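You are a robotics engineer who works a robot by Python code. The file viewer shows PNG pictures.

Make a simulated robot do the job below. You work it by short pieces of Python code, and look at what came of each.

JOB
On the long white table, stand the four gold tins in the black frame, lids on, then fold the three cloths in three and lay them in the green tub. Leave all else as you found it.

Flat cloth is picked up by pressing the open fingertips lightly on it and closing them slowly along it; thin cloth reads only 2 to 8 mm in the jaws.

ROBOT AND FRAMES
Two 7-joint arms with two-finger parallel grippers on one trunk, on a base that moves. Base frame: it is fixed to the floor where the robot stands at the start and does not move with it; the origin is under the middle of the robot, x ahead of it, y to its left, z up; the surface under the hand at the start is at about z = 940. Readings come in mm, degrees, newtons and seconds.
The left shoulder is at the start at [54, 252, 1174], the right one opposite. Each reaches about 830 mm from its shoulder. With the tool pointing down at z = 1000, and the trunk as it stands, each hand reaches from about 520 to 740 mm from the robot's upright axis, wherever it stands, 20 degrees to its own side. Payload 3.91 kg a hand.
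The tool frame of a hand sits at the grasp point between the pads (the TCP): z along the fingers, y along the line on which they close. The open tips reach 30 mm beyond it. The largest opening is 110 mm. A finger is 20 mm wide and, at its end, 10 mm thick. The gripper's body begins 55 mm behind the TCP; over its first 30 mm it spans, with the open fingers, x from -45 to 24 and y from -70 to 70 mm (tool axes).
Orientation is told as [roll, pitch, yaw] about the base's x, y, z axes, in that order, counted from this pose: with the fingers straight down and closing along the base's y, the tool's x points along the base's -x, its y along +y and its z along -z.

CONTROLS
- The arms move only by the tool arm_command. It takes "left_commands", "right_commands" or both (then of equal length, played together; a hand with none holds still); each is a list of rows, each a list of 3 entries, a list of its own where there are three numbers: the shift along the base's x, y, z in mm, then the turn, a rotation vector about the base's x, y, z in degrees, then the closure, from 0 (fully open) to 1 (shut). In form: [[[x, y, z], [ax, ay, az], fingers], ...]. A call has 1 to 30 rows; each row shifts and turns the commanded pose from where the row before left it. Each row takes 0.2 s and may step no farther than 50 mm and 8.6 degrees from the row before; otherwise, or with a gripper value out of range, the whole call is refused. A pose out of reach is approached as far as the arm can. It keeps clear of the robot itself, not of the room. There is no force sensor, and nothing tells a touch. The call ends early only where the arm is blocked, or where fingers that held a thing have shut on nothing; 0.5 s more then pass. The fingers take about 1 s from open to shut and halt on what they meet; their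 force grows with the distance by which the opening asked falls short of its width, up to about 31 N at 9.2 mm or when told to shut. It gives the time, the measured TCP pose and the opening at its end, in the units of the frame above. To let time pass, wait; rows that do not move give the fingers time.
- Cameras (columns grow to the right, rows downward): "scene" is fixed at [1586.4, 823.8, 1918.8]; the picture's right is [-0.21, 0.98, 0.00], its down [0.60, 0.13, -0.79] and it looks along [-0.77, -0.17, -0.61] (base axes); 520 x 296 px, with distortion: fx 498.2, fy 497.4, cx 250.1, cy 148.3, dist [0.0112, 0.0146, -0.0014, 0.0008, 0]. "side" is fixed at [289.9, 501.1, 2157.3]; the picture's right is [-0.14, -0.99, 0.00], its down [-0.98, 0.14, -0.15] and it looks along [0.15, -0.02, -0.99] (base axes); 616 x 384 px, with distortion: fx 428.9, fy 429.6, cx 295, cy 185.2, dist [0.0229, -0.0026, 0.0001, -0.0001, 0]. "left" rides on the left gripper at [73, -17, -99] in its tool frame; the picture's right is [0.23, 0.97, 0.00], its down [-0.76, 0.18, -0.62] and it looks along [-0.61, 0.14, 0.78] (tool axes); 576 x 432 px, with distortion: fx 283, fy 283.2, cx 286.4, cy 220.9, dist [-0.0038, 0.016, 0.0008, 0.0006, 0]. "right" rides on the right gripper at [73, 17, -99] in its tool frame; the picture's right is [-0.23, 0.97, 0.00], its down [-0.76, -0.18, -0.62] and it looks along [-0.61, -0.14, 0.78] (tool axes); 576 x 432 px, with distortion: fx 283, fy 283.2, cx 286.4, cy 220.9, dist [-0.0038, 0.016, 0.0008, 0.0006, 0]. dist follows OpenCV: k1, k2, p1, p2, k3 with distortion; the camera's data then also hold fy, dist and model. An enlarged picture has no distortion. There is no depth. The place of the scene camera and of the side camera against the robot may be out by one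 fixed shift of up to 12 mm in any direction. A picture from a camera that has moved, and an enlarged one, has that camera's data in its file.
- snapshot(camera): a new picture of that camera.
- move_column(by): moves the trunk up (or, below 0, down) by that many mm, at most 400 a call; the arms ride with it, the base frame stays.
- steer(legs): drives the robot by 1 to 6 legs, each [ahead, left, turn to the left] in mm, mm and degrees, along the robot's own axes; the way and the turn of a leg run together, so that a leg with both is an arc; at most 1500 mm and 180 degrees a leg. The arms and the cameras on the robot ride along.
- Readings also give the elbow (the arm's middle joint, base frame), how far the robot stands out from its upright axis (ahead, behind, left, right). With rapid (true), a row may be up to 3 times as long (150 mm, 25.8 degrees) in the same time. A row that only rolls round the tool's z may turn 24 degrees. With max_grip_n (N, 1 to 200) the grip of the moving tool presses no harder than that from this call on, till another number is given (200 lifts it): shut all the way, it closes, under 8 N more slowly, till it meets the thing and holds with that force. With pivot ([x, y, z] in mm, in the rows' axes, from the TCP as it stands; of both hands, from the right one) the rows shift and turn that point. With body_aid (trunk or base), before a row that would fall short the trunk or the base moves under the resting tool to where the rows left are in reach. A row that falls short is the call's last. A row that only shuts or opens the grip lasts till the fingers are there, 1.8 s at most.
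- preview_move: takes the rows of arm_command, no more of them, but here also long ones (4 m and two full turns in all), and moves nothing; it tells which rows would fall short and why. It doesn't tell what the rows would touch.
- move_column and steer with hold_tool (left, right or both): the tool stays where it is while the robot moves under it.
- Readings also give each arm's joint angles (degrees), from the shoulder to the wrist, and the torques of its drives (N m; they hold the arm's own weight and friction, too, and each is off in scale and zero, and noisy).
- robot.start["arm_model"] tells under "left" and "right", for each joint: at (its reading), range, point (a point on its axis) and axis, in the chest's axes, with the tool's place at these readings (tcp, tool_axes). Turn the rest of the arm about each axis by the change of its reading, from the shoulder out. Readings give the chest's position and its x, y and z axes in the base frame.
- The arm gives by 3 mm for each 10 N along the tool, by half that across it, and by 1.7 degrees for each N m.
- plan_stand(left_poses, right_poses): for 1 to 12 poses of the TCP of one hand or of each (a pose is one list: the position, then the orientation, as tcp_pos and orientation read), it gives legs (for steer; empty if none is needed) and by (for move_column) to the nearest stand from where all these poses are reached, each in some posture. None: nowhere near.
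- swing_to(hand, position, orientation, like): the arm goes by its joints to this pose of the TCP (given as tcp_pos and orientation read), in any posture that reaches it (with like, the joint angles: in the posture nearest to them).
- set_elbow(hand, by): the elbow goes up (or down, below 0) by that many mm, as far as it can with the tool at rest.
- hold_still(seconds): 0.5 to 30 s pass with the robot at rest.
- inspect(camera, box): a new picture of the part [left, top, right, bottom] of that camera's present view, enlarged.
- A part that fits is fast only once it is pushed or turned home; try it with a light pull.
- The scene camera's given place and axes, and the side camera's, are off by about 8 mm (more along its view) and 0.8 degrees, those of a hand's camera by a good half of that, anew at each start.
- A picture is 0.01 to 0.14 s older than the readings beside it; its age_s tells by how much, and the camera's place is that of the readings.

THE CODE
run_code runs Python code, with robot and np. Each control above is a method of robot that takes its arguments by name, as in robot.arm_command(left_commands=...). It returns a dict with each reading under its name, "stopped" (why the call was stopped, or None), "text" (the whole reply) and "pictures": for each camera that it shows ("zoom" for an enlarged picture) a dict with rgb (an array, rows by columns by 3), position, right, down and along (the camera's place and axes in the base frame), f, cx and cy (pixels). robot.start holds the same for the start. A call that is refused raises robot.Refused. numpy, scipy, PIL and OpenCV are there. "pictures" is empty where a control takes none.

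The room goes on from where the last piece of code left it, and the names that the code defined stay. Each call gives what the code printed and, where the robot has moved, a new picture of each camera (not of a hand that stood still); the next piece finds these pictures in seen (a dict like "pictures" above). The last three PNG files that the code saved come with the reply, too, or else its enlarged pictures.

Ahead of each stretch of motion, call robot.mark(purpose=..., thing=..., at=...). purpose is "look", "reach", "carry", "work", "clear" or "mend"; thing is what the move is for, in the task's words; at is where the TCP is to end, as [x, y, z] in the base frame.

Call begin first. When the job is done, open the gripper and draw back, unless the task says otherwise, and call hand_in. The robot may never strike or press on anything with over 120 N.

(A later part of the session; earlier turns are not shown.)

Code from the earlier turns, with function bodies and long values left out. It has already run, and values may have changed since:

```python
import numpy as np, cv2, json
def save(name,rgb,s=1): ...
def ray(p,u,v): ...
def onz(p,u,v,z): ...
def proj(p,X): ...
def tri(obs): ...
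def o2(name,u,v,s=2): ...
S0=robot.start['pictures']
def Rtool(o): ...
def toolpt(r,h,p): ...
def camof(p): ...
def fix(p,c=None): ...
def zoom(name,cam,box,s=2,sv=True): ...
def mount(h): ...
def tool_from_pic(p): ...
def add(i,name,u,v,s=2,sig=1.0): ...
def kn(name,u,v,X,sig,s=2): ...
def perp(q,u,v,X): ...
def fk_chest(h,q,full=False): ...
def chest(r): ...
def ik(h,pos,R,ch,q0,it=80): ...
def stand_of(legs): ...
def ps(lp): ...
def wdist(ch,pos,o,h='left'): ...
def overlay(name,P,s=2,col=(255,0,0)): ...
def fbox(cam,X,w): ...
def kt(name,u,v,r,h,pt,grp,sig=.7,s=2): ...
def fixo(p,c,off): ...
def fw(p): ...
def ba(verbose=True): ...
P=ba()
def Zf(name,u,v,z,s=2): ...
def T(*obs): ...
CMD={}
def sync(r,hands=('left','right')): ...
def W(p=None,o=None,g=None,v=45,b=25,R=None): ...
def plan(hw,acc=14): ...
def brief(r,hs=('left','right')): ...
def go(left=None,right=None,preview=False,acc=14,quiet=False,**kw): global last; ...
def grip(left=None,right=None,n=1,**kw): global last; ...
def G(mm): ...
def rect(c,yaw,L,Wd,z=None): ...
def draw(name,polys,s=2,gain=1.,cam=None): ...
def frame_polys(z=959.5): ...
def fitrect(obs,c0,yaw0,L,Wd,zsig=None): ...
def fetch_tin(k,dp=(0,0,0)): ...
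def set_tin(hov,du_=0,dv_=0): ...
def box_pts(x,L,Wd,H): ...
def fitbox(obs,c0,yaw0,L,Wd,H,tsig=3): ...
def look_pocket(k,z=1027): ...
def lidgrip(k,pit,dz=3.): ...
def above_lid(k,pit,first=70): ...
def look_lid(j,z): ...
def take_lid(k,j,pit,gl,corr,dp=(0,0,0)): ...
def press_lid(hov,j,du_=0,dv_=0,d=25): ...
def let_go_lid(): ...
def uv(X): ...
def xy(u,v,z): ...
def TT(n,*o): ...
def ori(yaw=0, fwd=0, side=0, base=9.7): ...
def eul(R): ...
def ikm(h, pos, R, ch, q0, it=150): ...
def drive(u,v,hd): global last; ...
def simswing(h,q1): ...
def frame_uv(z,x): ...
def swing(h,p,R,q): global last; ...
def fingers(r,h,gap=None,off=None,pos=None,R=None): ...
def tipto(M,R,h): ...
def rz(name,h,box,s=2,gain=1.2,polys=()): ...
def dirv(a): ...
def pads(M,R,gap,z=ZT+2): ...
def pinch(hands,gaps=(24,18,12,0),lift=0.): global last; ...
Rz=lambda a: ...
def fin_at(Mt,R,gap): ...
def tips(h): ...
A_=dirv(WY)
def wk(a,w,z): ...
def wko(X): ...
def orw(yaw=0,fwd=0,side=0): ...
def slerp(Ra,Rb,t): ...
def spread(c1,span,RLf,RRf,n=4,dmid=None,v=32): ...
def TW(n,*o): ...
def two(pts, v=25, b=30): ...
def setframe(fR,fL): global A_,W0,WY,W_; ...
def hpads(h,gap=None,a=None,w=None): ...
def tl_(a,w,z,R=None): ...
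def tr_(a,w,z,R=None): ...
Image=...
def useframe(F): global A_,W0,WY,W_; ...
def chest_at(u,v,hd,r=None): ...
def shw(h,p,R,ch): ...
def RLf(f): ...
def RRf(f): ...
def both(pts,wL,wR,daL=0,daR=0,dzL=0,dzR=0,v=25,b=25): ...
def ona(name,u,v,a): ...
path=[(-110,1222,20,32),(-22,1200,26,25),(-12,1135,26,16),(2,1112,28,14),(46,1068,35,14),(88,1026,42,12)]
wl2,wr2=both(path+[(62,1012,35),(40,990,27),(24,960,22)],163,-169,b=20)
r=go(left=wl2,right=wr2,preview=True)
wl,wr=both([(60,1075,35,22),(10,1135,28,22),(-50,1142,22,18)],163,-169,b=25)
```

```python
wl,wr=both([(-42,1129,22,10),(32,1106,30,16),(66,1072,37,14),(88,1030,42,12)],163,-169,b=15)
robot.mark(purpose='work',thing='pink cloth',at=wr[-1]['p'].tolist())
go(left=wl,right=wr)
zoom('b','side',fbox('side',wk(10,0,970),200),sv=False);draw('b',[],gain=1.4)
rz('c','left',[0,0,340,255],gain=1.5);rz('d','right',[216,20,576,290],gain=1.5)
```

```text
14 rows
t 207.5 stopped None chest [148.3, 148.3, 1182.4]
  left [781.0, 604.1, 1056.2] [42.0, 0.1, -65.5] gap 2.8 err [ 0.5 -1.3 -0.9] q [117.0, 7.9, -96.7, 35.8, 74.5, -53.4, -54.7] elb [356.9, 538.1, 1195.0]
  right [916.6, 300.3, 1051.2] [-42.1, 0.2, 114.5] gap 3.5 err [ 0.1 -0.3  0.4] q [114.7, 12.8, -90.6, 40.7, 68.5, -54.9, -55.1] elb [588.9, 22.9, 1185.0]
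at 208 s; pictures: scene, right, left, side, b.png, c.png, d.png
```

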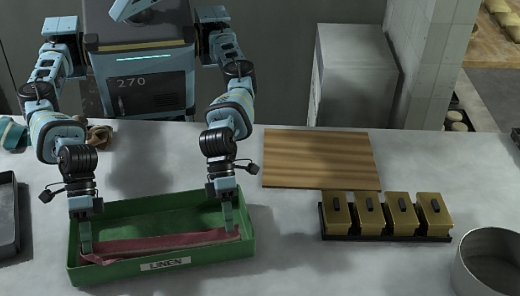

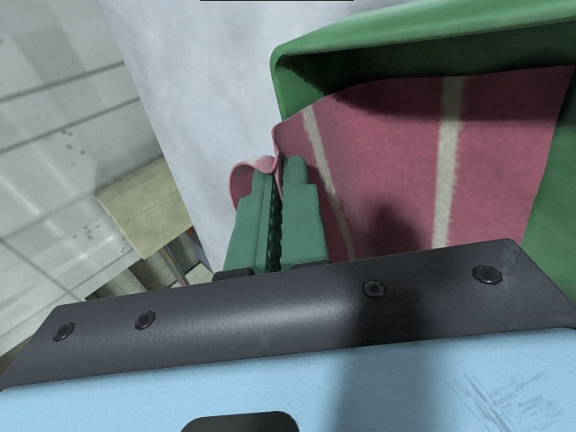

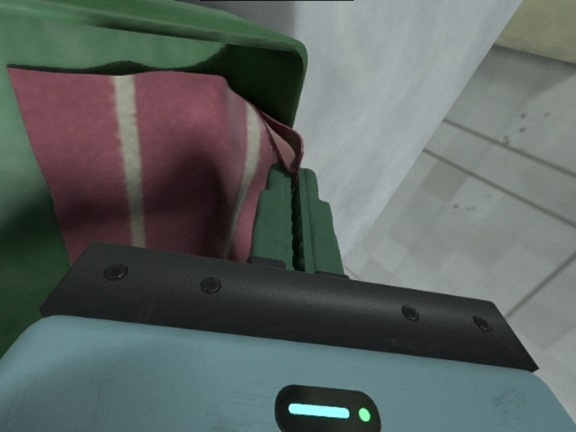

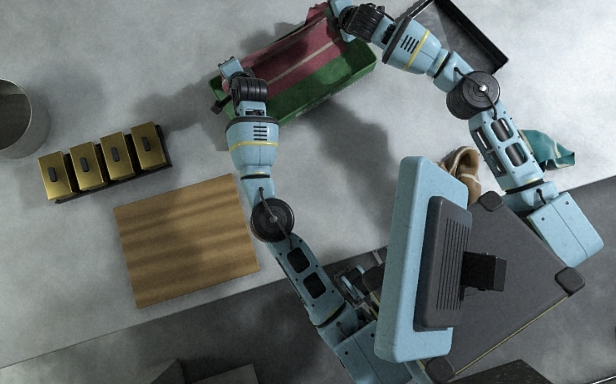

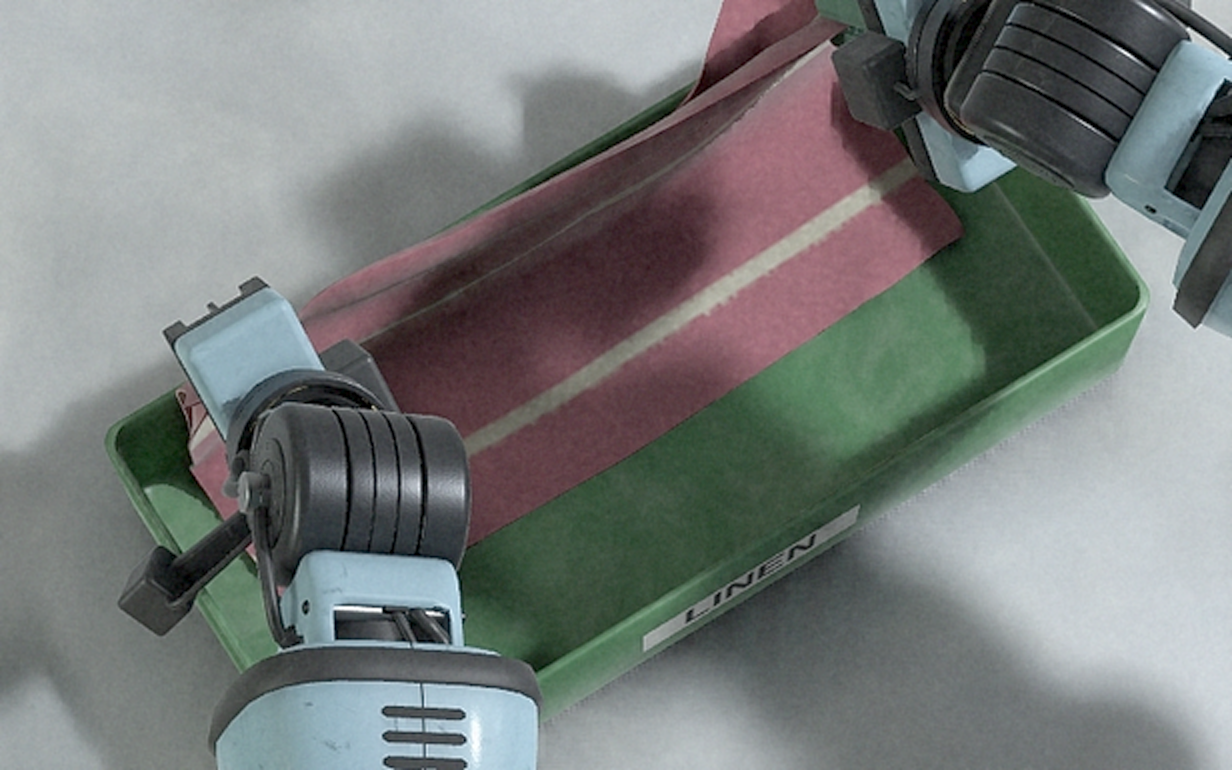

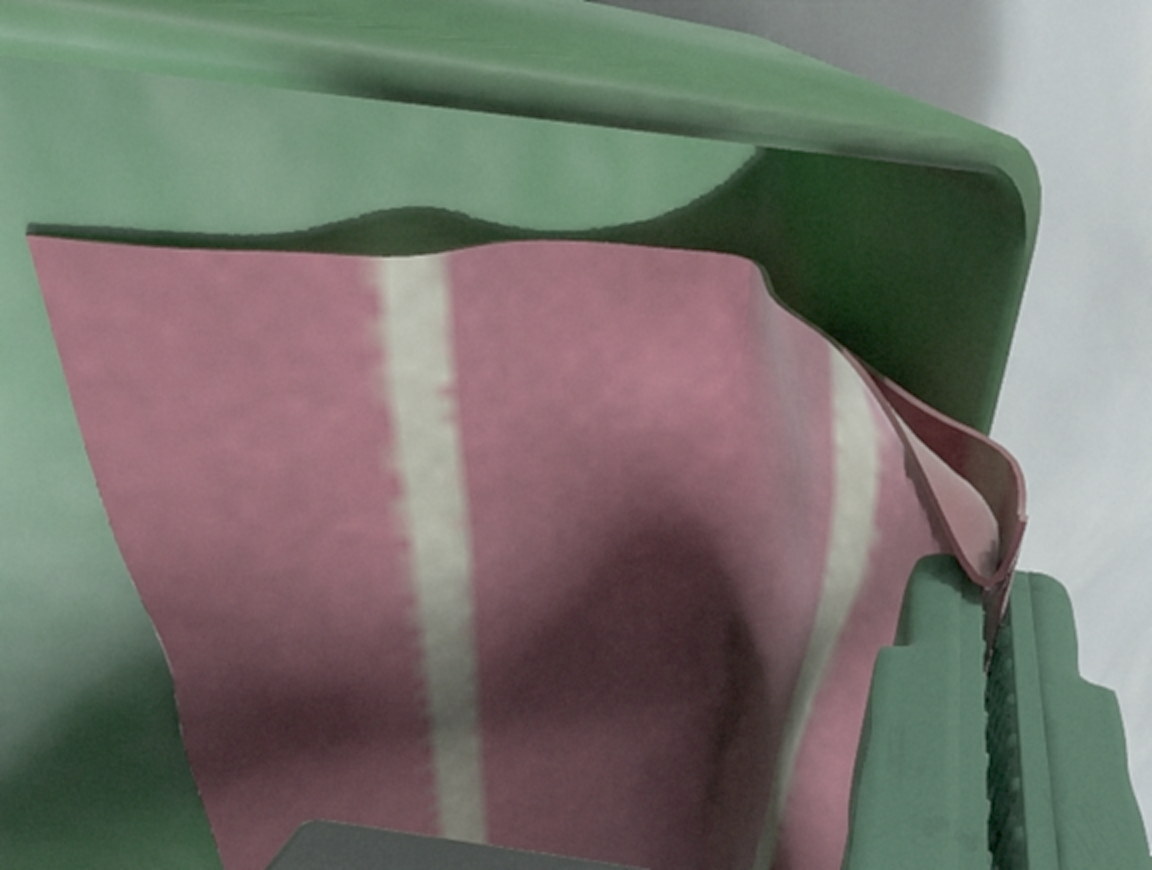

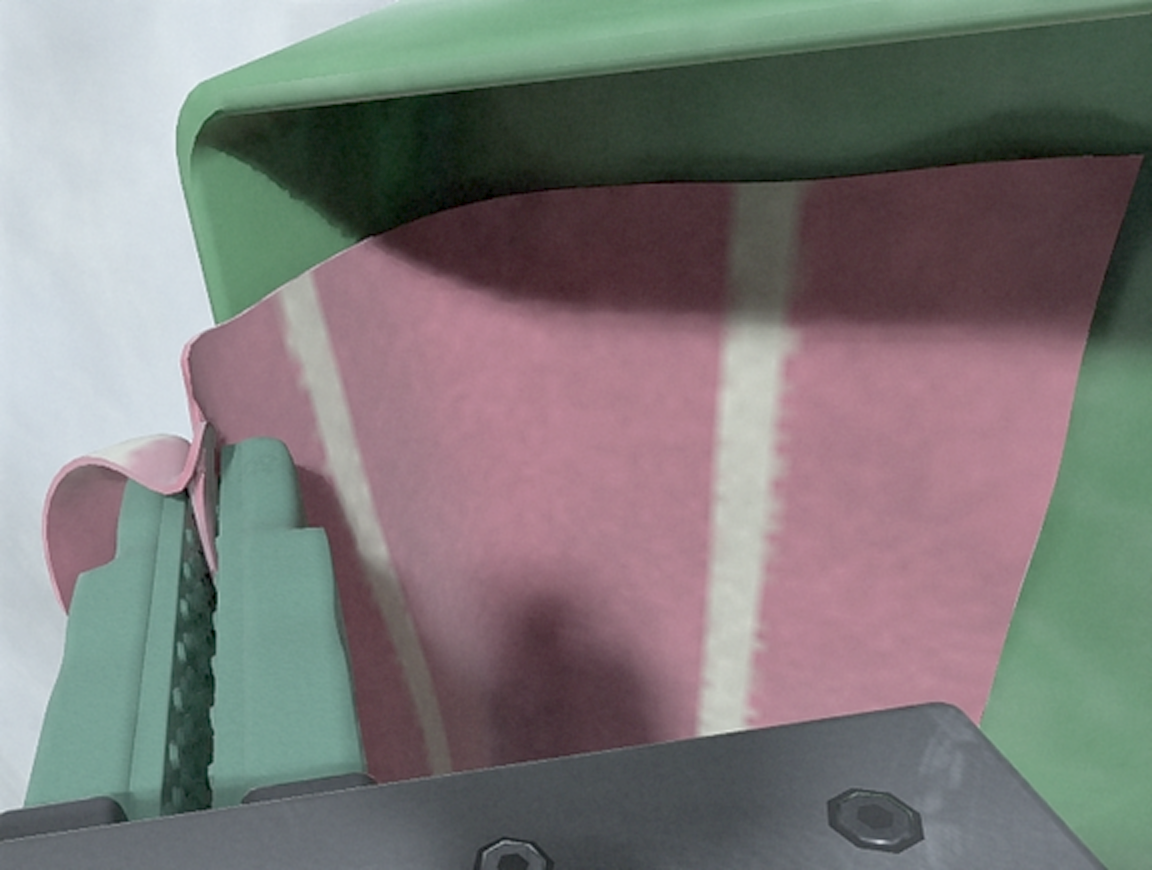

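```python
X,e=T(('b',962,236),('d',1143,155));print(wko(X),e)
for n,u,v in[('b',962,236),('b',850,310),('b',700,408),('b',600,473),('b',472,546),('c',27,236),('c',220,868),('d',1143,155),('d',982,720),('c',415,256),('d',768,182),('b',700,300),('c',755,260)]:
    print(n,u,v,wko(Zf(n,u,v,943.5)).round(1))
```

```text
[  -4.5 -191.1  938.1] [0.3, 0.3]
b 962 236 [  -6.  -189.   943.5]
b 850 310 [  -8.8 -121.5  943.5]
b 700 408 [-12.1 -32.5 943.5]
b 600 473 [-14.1  26.2 943.5]
b 472 546 [-12.2  97.9 943.5]
c 27 236 [ -8.  188.3 943.5]
c 220 868 [-11.1  75.8 943.5]
d 1143 155 [  -4.9 -192.8  943.5]
d 982 720 [-10.3 -94.5 943.5]
c 415 256 [ 36.6 187.4 943.5]
d 768 182 [  38.6 -191.   943.5]
b 700 300 [ 34.6 -62.4 943.5]
c 755 260 [ 97.3 188.7 943.5]
at 208 s; pictures: none, as the robot has not moved
```

```python
wl,wr=both([(66,1016,36,14),(40,998,28,14),(25,976,24,12),(21,957,23,8)],163,-169,daL=-1,daR=1,b=15)
robot.mark(purpose='work',thing='pink cloth',at=wr[-1]['p'].tolist())
go(left=wl,right=wr)
zoom('b','side',fbox('side',wk(20,0,970),200),sv=False);draw('b',[],gain=1.4)
rz('c','left',[140,40,540,340],gain=1.5);rz('d','right',[30,30,430,330],gain=1.5)
```

```text
11 rows
t 210.3 stopped None chest [148.2, 148.4, 1181.9]
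  left [726.6, 580.2, 989.8] [23.1, 0.0, -65.5] gap 2.8 err [ 0.3 -0.3  0.4] q [114.4, 10.4, -97.0, 41.0, 83.7, -67.0, -56.8] elb [351.0, 551.0, 1178.8]
  right [864.5, 276.4, 983.3] [-23.0, 0.0, 114.6] gap 3.5 err [ 0.4 -0.2  0.2] q [110.7, 14.3, -87.9, 43.7, 75.7, -69.5, -58.5] elb [592.0, 14.9, 1161.8]
at 210 s; pictures: scene, right, left, side, b.png, c.png, d.png
```

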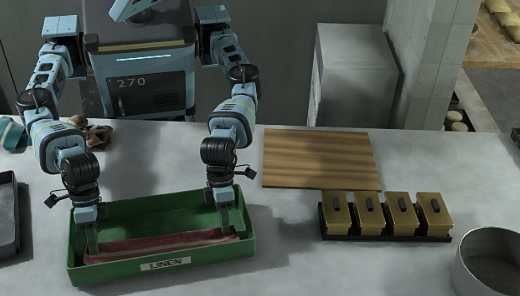

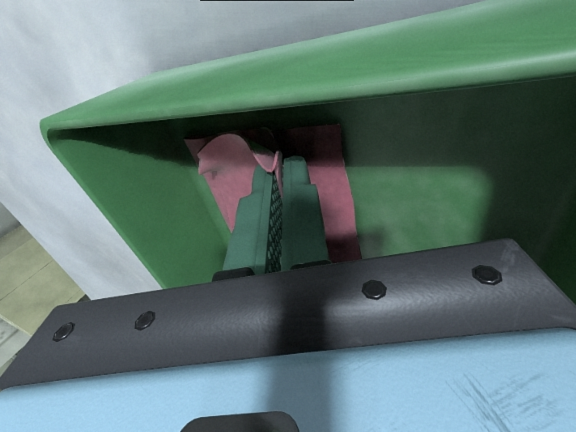

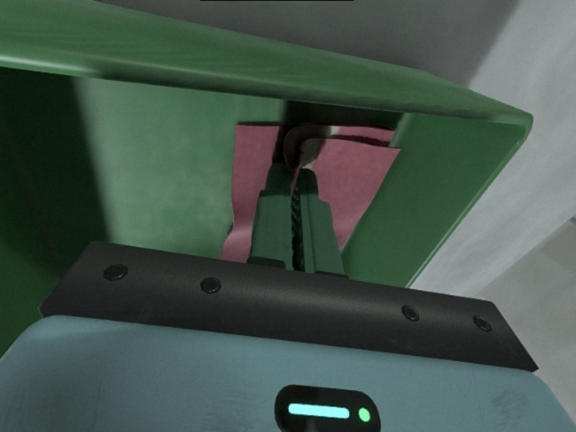

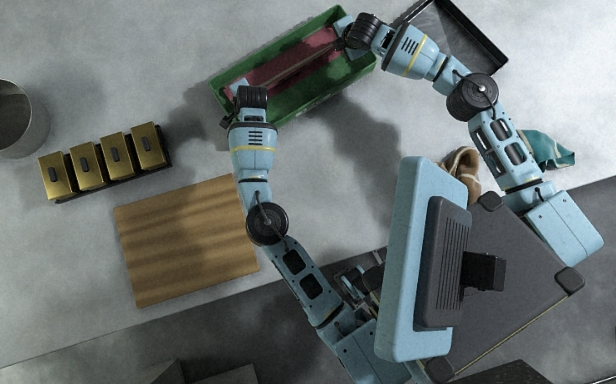

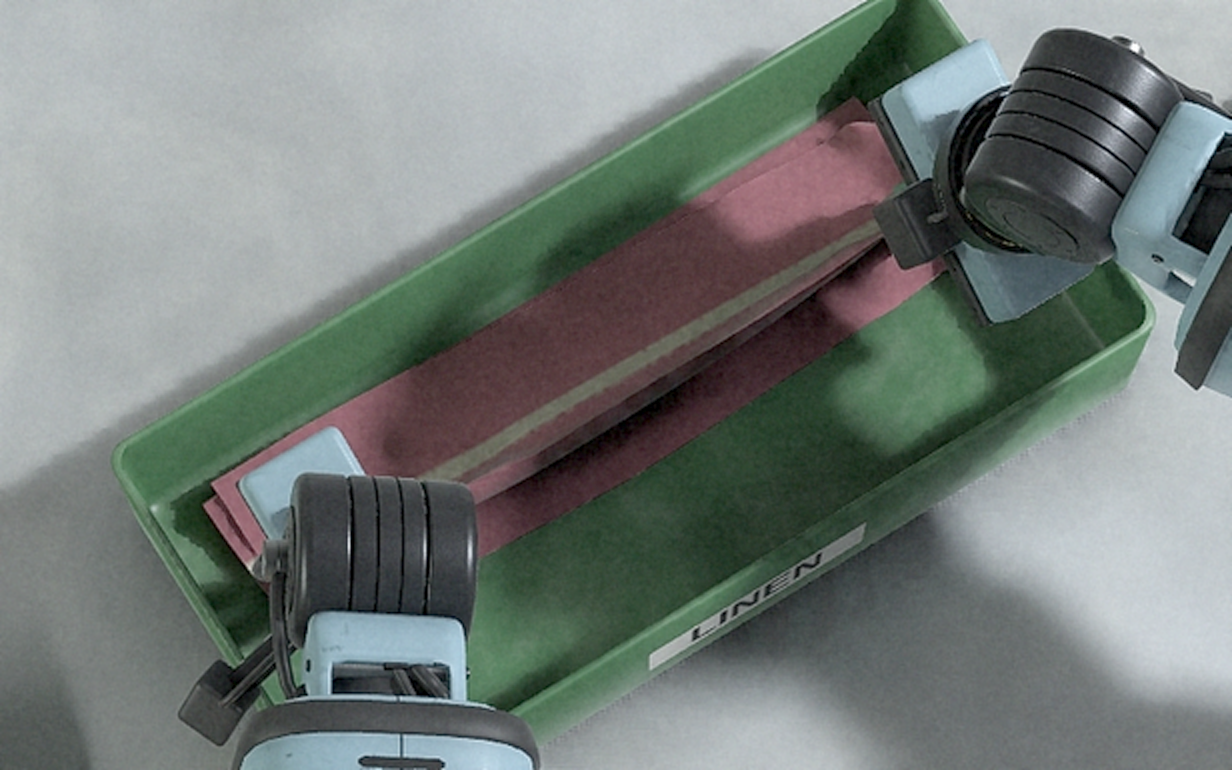

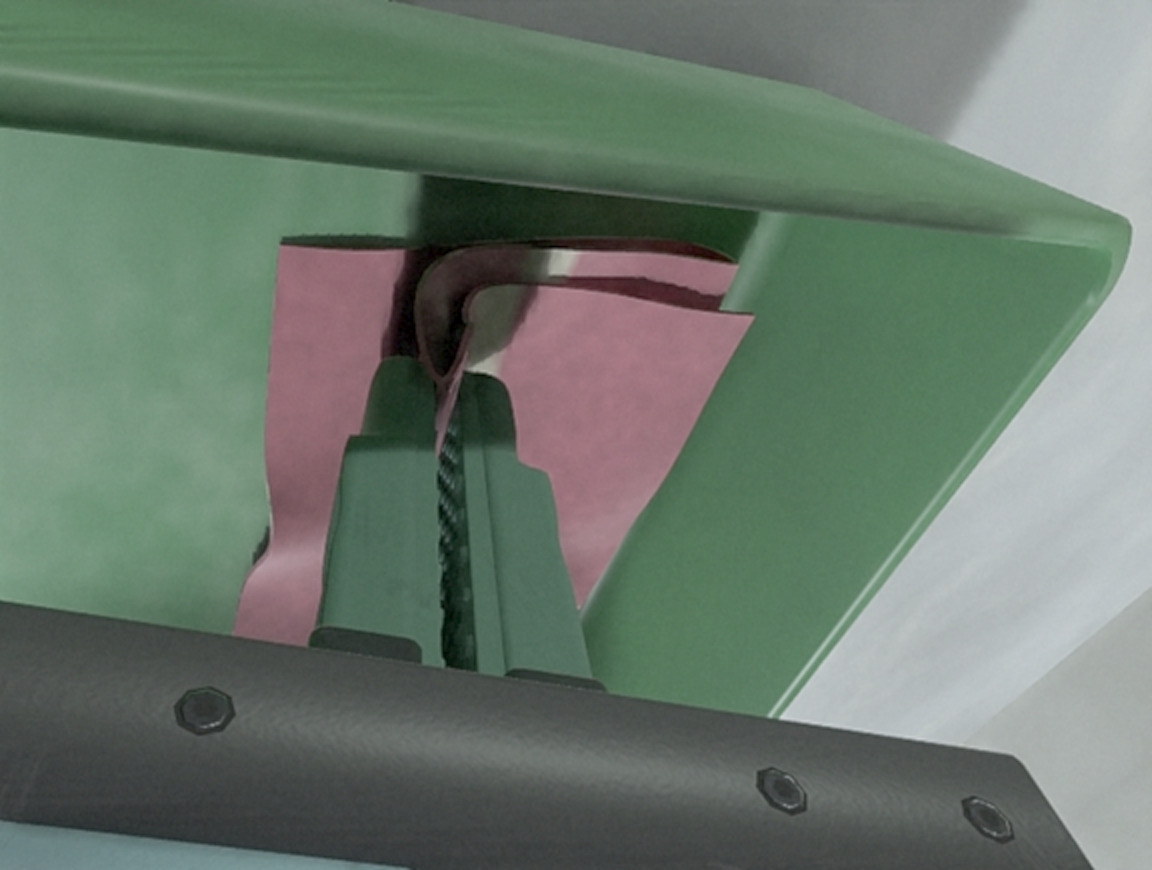

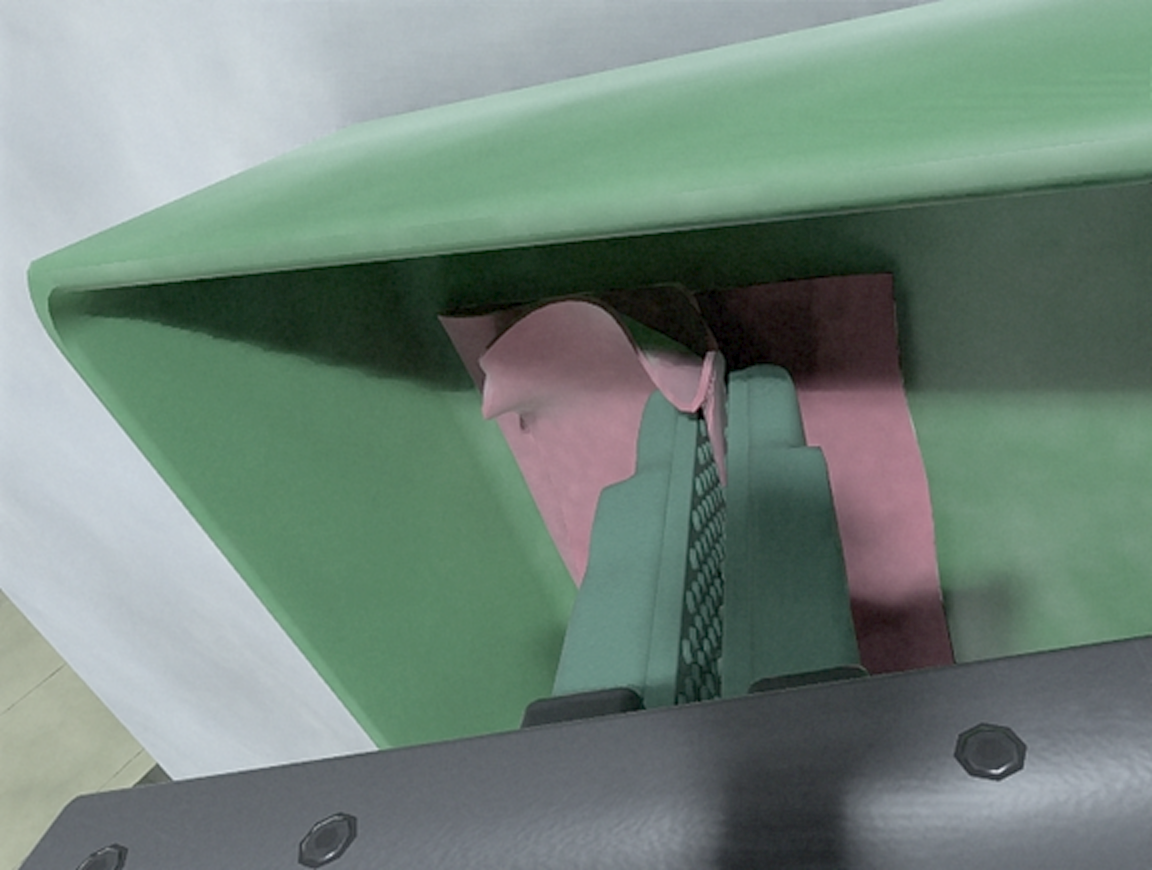

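```python
wl,wr=both([(16,958,23,5),(2,974,23,9),(-30,1030,23,20),(-60,1075,20,25)],163,-169,daL=-1,daR=1,b=12)
for w in(wl,wr): w[0]['g']=G(18);w[1]['g']=G(22);w[0]['b']=0
robot.mark(purpose='clear',thing='pink cloth',at=wr[-1]['p'].tolist())
last=robot.arm_command(left_commands=[[(-4*A_).tolist(),[0,0,0],float(G(16))],[[0,0,0],[0,0,0],float(G(20))]],right_commands=[[(-4*A_).tolist(),[0,0,0],float(G(16))],[[0,0,0],[0,0,0],float(G(20))]])
for h in('left','right'): CMD[h][0]=CMD[h][0]-4*A_;CMD[h][2]=G(20)
go(left=wl[1:],right=wr[1:])
zoom('b','side',fbox('side',wk(20,0,970),200),sv=False);draw('b',[],gain=1.4)
rz('c','left',[200,0,576,282],gain=1.5);rz('d','right',[0,0,376,282],gain=1.5)
```

```text
9 rows
t 213.3 stopped None chest [148.0, 147.8, 1183.1]
  left [654.7, 546.7, 1108.4] [19.7, -0.1, -65.5] gap 19.9 err [ 0.7 -0.7  0.4] q [126.9, 22.4, -94.5, 68.1, 87.7, -81.8, -43.9] elb [300.8, 604.0, 1251.0]
  right [791.8, 243.4, 1101.5] [-20.0, 0.0, 114.5] gap 20.6 err [ 0.  -0.1 -0.2] q [122.5, 26.5, -87.8, 70.8, 82.1, -84.7, -45.4] elb [599.0, -56.9, 1229.1]
at 213 s; pictures: scene, right, left, side, b.png, c.png, d.png
```

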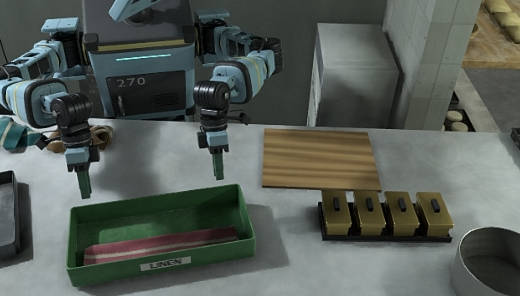

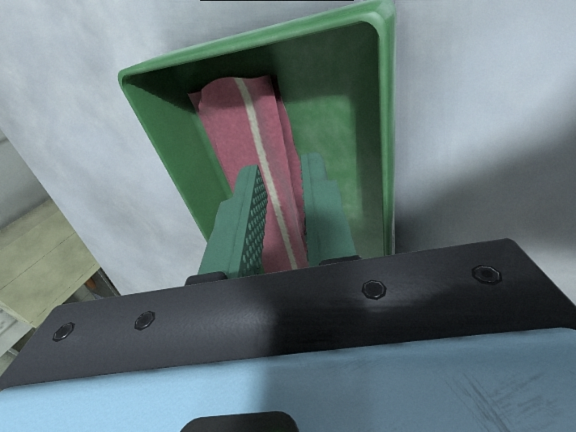

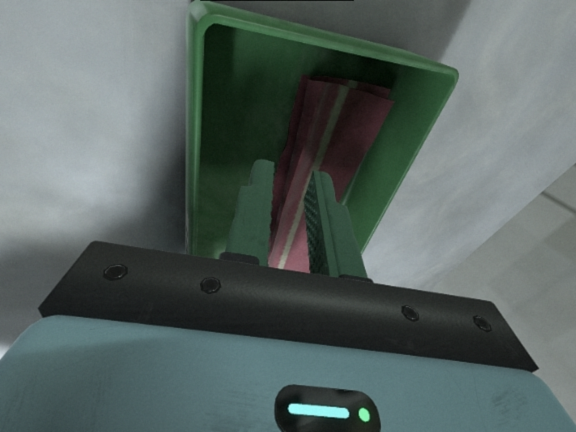

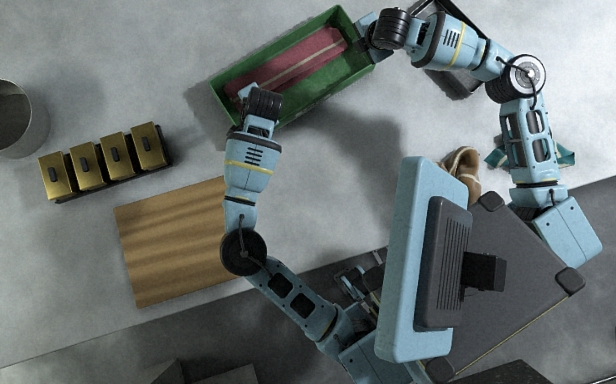

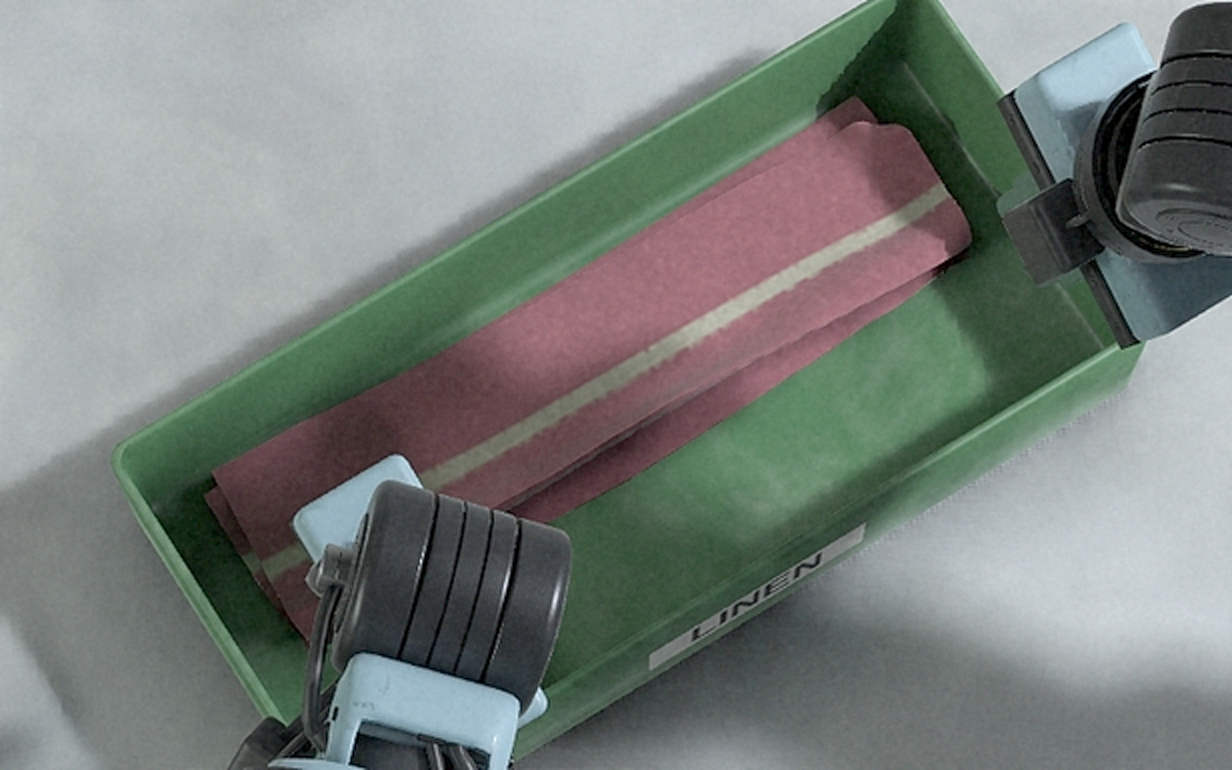

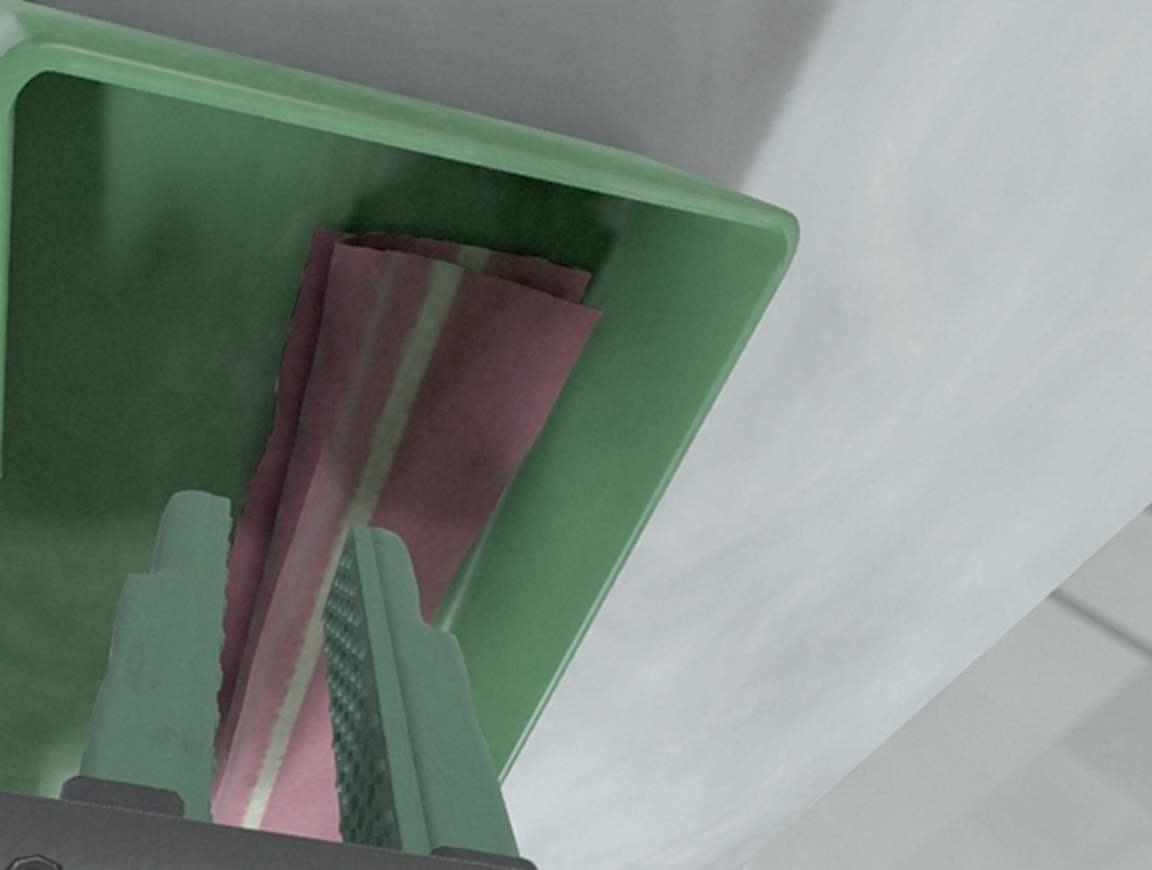

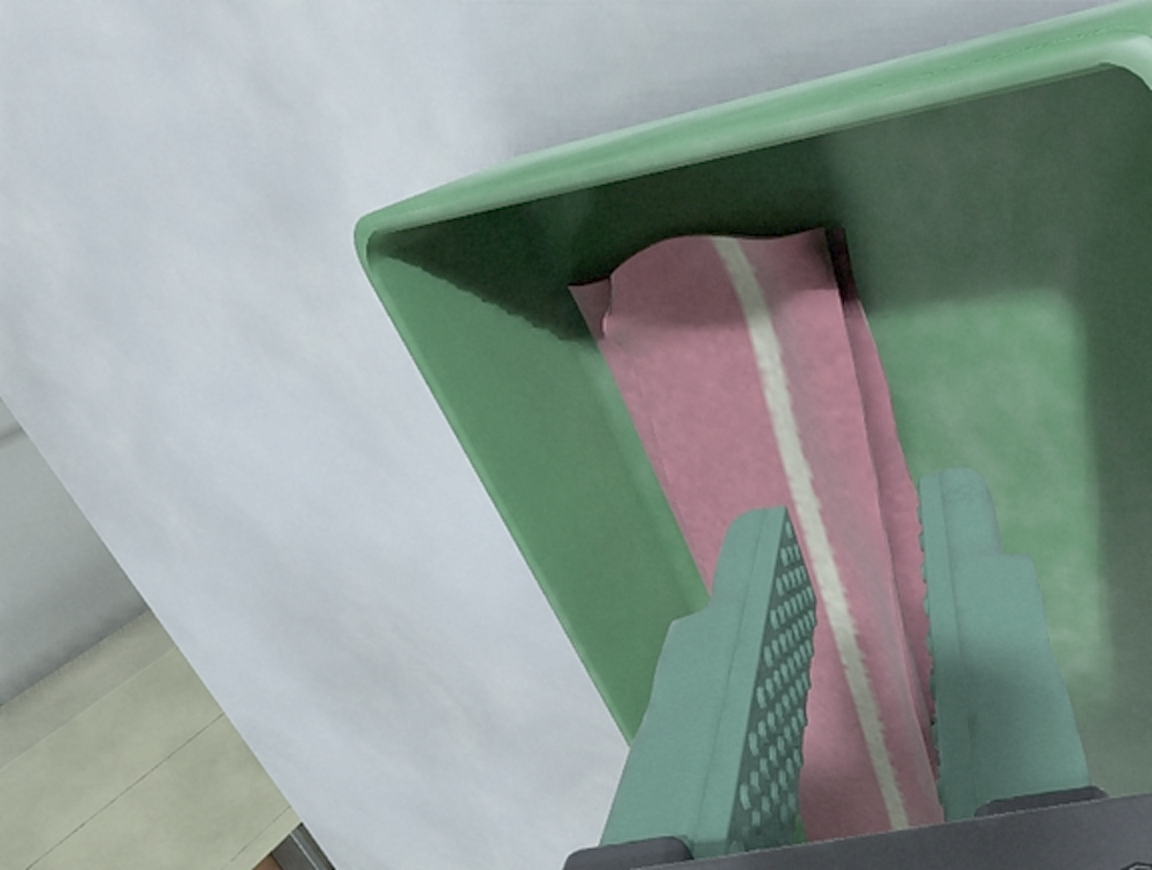

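View sd_cl.png

```text
The path sd_cl.png is not an absolute path, it should start with `/`. Maybe you meant /sd_cl.png?
```

```python
import os
for n in ['sc_brown','sd_teal','r2']: draw(n,[],gain=1.4)
print(os.getcwd(),{k:uv(v).round() for k,v in P.items() if k[0] in 'bt'})
```

```text
/workdir/runs/start0 {'t00': array([ 500.,  563., 1007.]), 't01': array([ 500.,  616., 1007.]), 't02': array([ 611.,  615., 1007.]), 't03': array([ 610.,  562., 1007.]), 't10': array([ 501.,  648., 1007.]), 't11': array([ 501.,  702., 1007.]), 't12': array([ 612.,  701., 1007.]), 't13': array([ 611.,  648., 1007.]), 't20': array([ 502.,  735., 1007.]), 't21': array([ 502.,  789., 1008.]), 't22': array([ 613.,  788., 1007.]), 't23': array([ 612.,  734., 1007.]), 't30': array([ 502.,  821., 1007.]), 't31': array([ 503.,  874., 1008.]), 't32': array([ 613.,  873., 1007.]), 't33': array([ 613.,  820., 1008.]), 'b0': array([343., 545., 949.]), 'b1': array([345., 895., 949.]), 'b2': array([632., 892., 949.]), 'b3': array([628., 544., 948.]), 'tub0': array([ 807.,   51., 1008.]), 'tub1': array([ 694.,  475., 1007.]), 'tub2': array([ 886.,  527., 1005.]), 'tub3': array([ 998.,  104., 1011.])}
at 213 s; pictures: sc_brown.png, sd_teal.png, r2.png
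```

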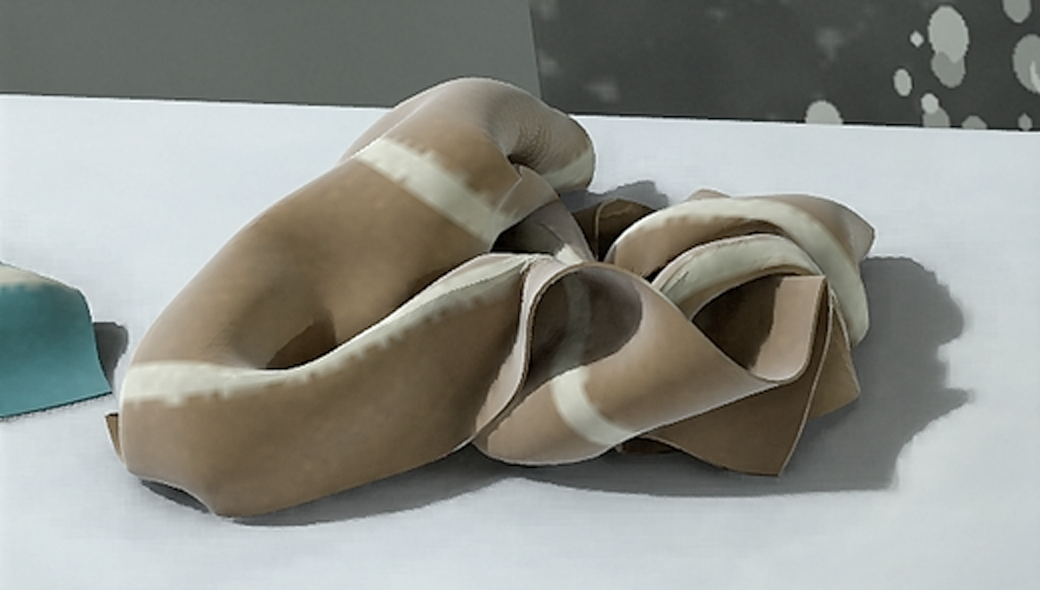

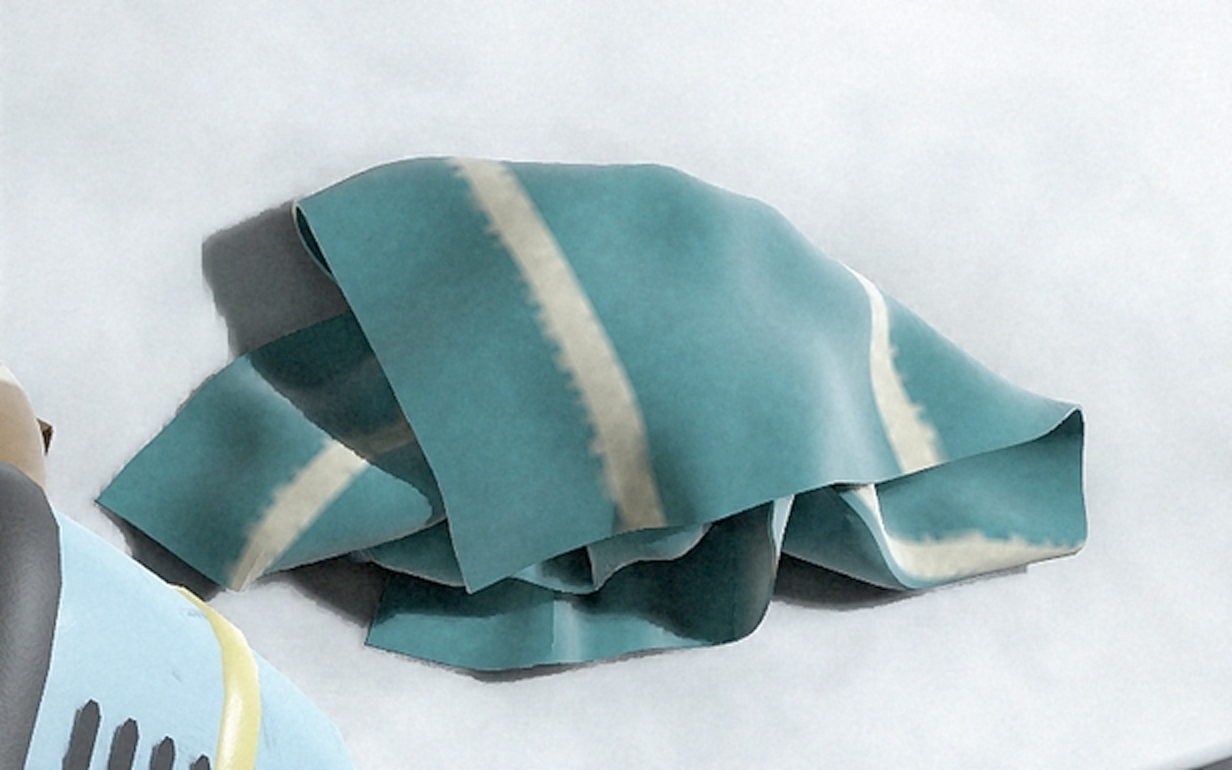

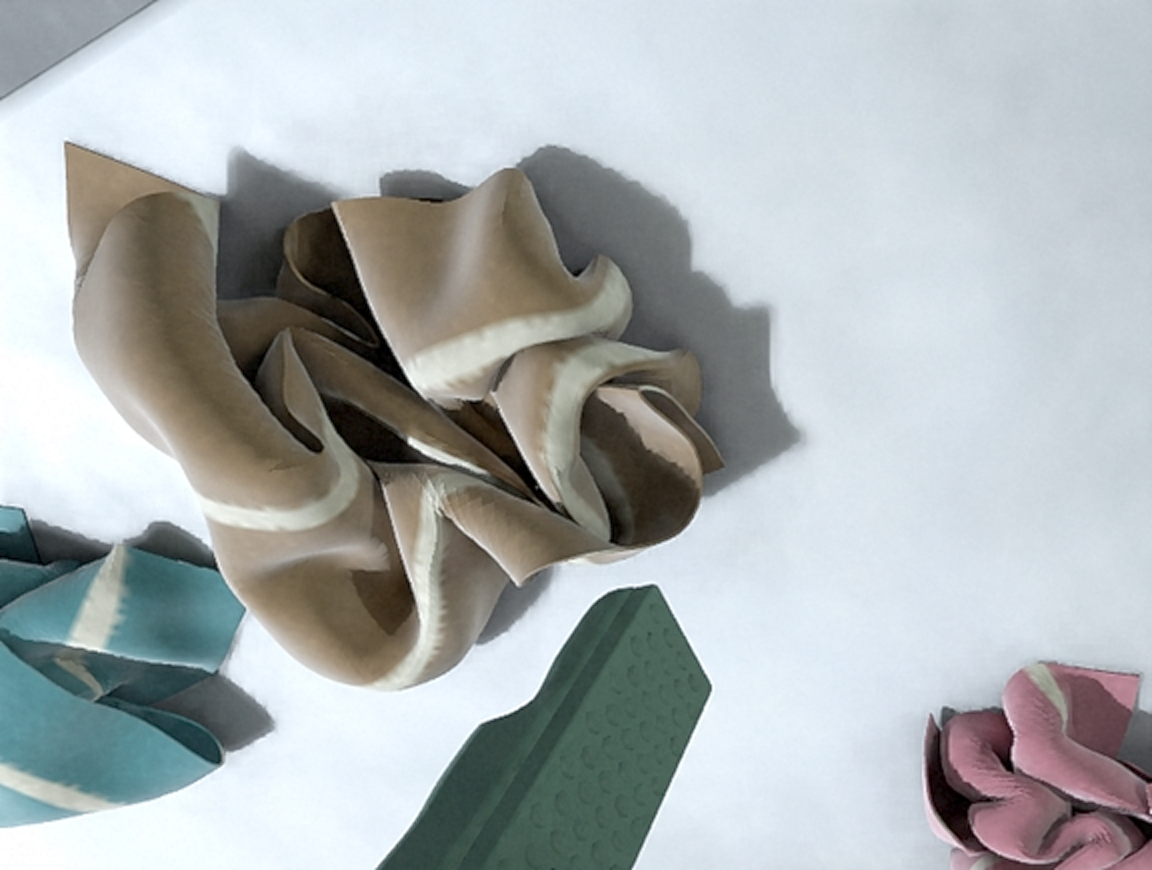

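```python
for cam,nm in(('side','a'),('scene','b')):
    H,Wd=S0[cam]['rgb'].shape[:2]
    zoom(nm,cam,[0,0,Wd,H],sv=False)
    polys=[np.array([xy(u,v,0) for v in(-600,700)]) for u in(0,-200,-400,-600)]
    draw(nm,polys,gain=1.6)
draw('sd_floor',[np.array([xy(u,v,0) for v in(-600,700)]) for u in(0,-200,-400,-600)],gain=1.6)
```

```text
at 213 s; pictures: a.png, b.png, sd_floor.png
```

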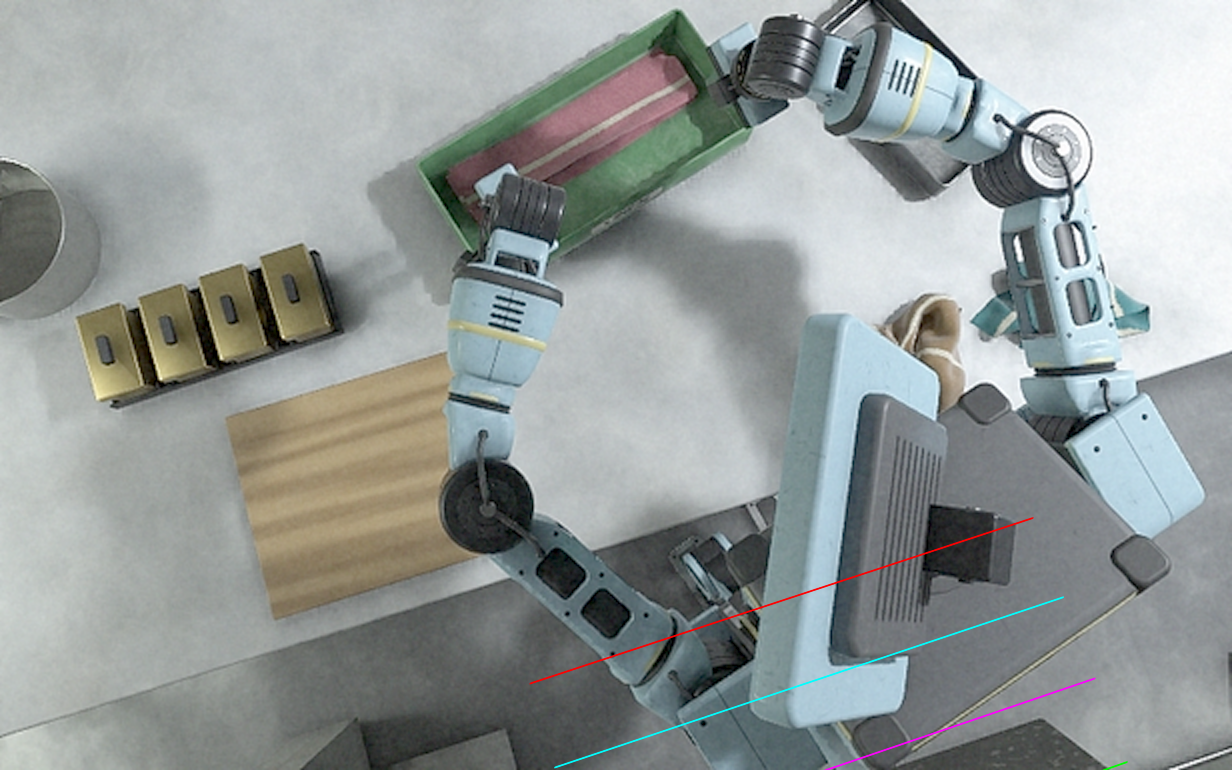

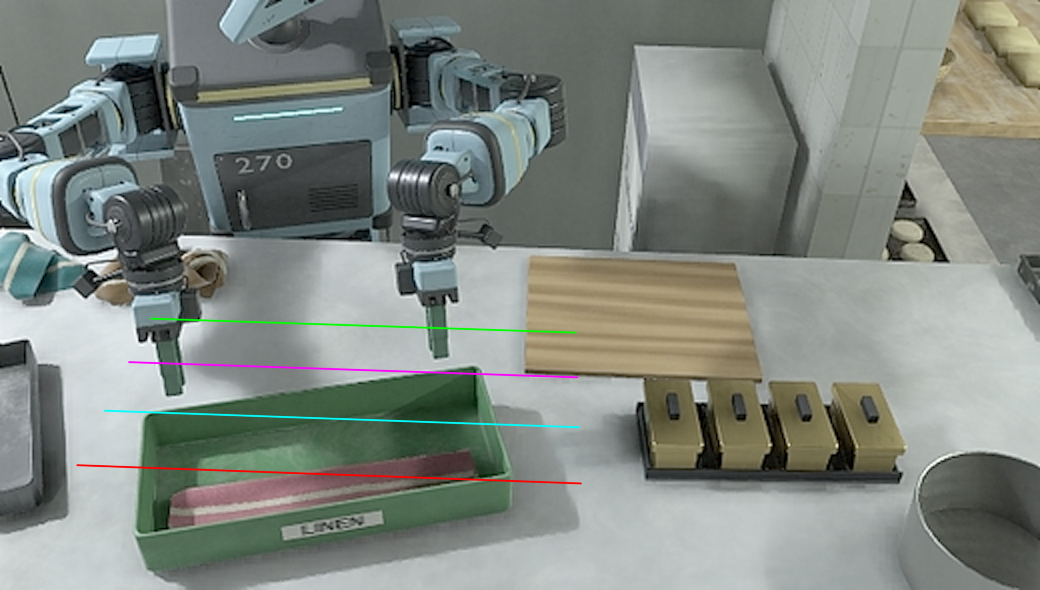

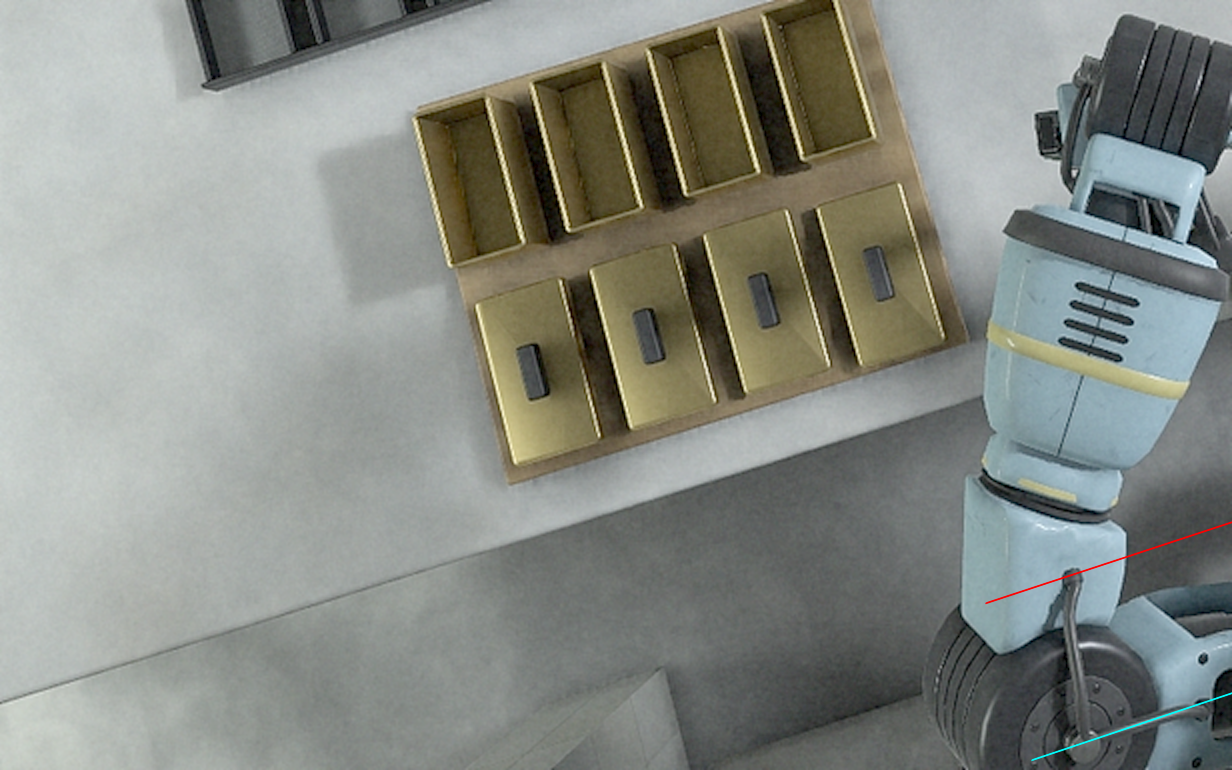

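```python
zoom('a','side',[416,259,616,384],sv=False);draw('a',[],gain=1.8)
draw('sc_all',[],gain=1.6)
Image.fromarray((255*(cv2.resize(np.array(Image.open('now_scene.png')),None,fx=2.4,fy=2.4,interpolation=cv2.INTER_CUBIC)/255.)**(1/1.6)).astype(np.uint8)).save('f.png')
```

```text
at 213 s; pictures: a.png, sc_all.png, f.png
```

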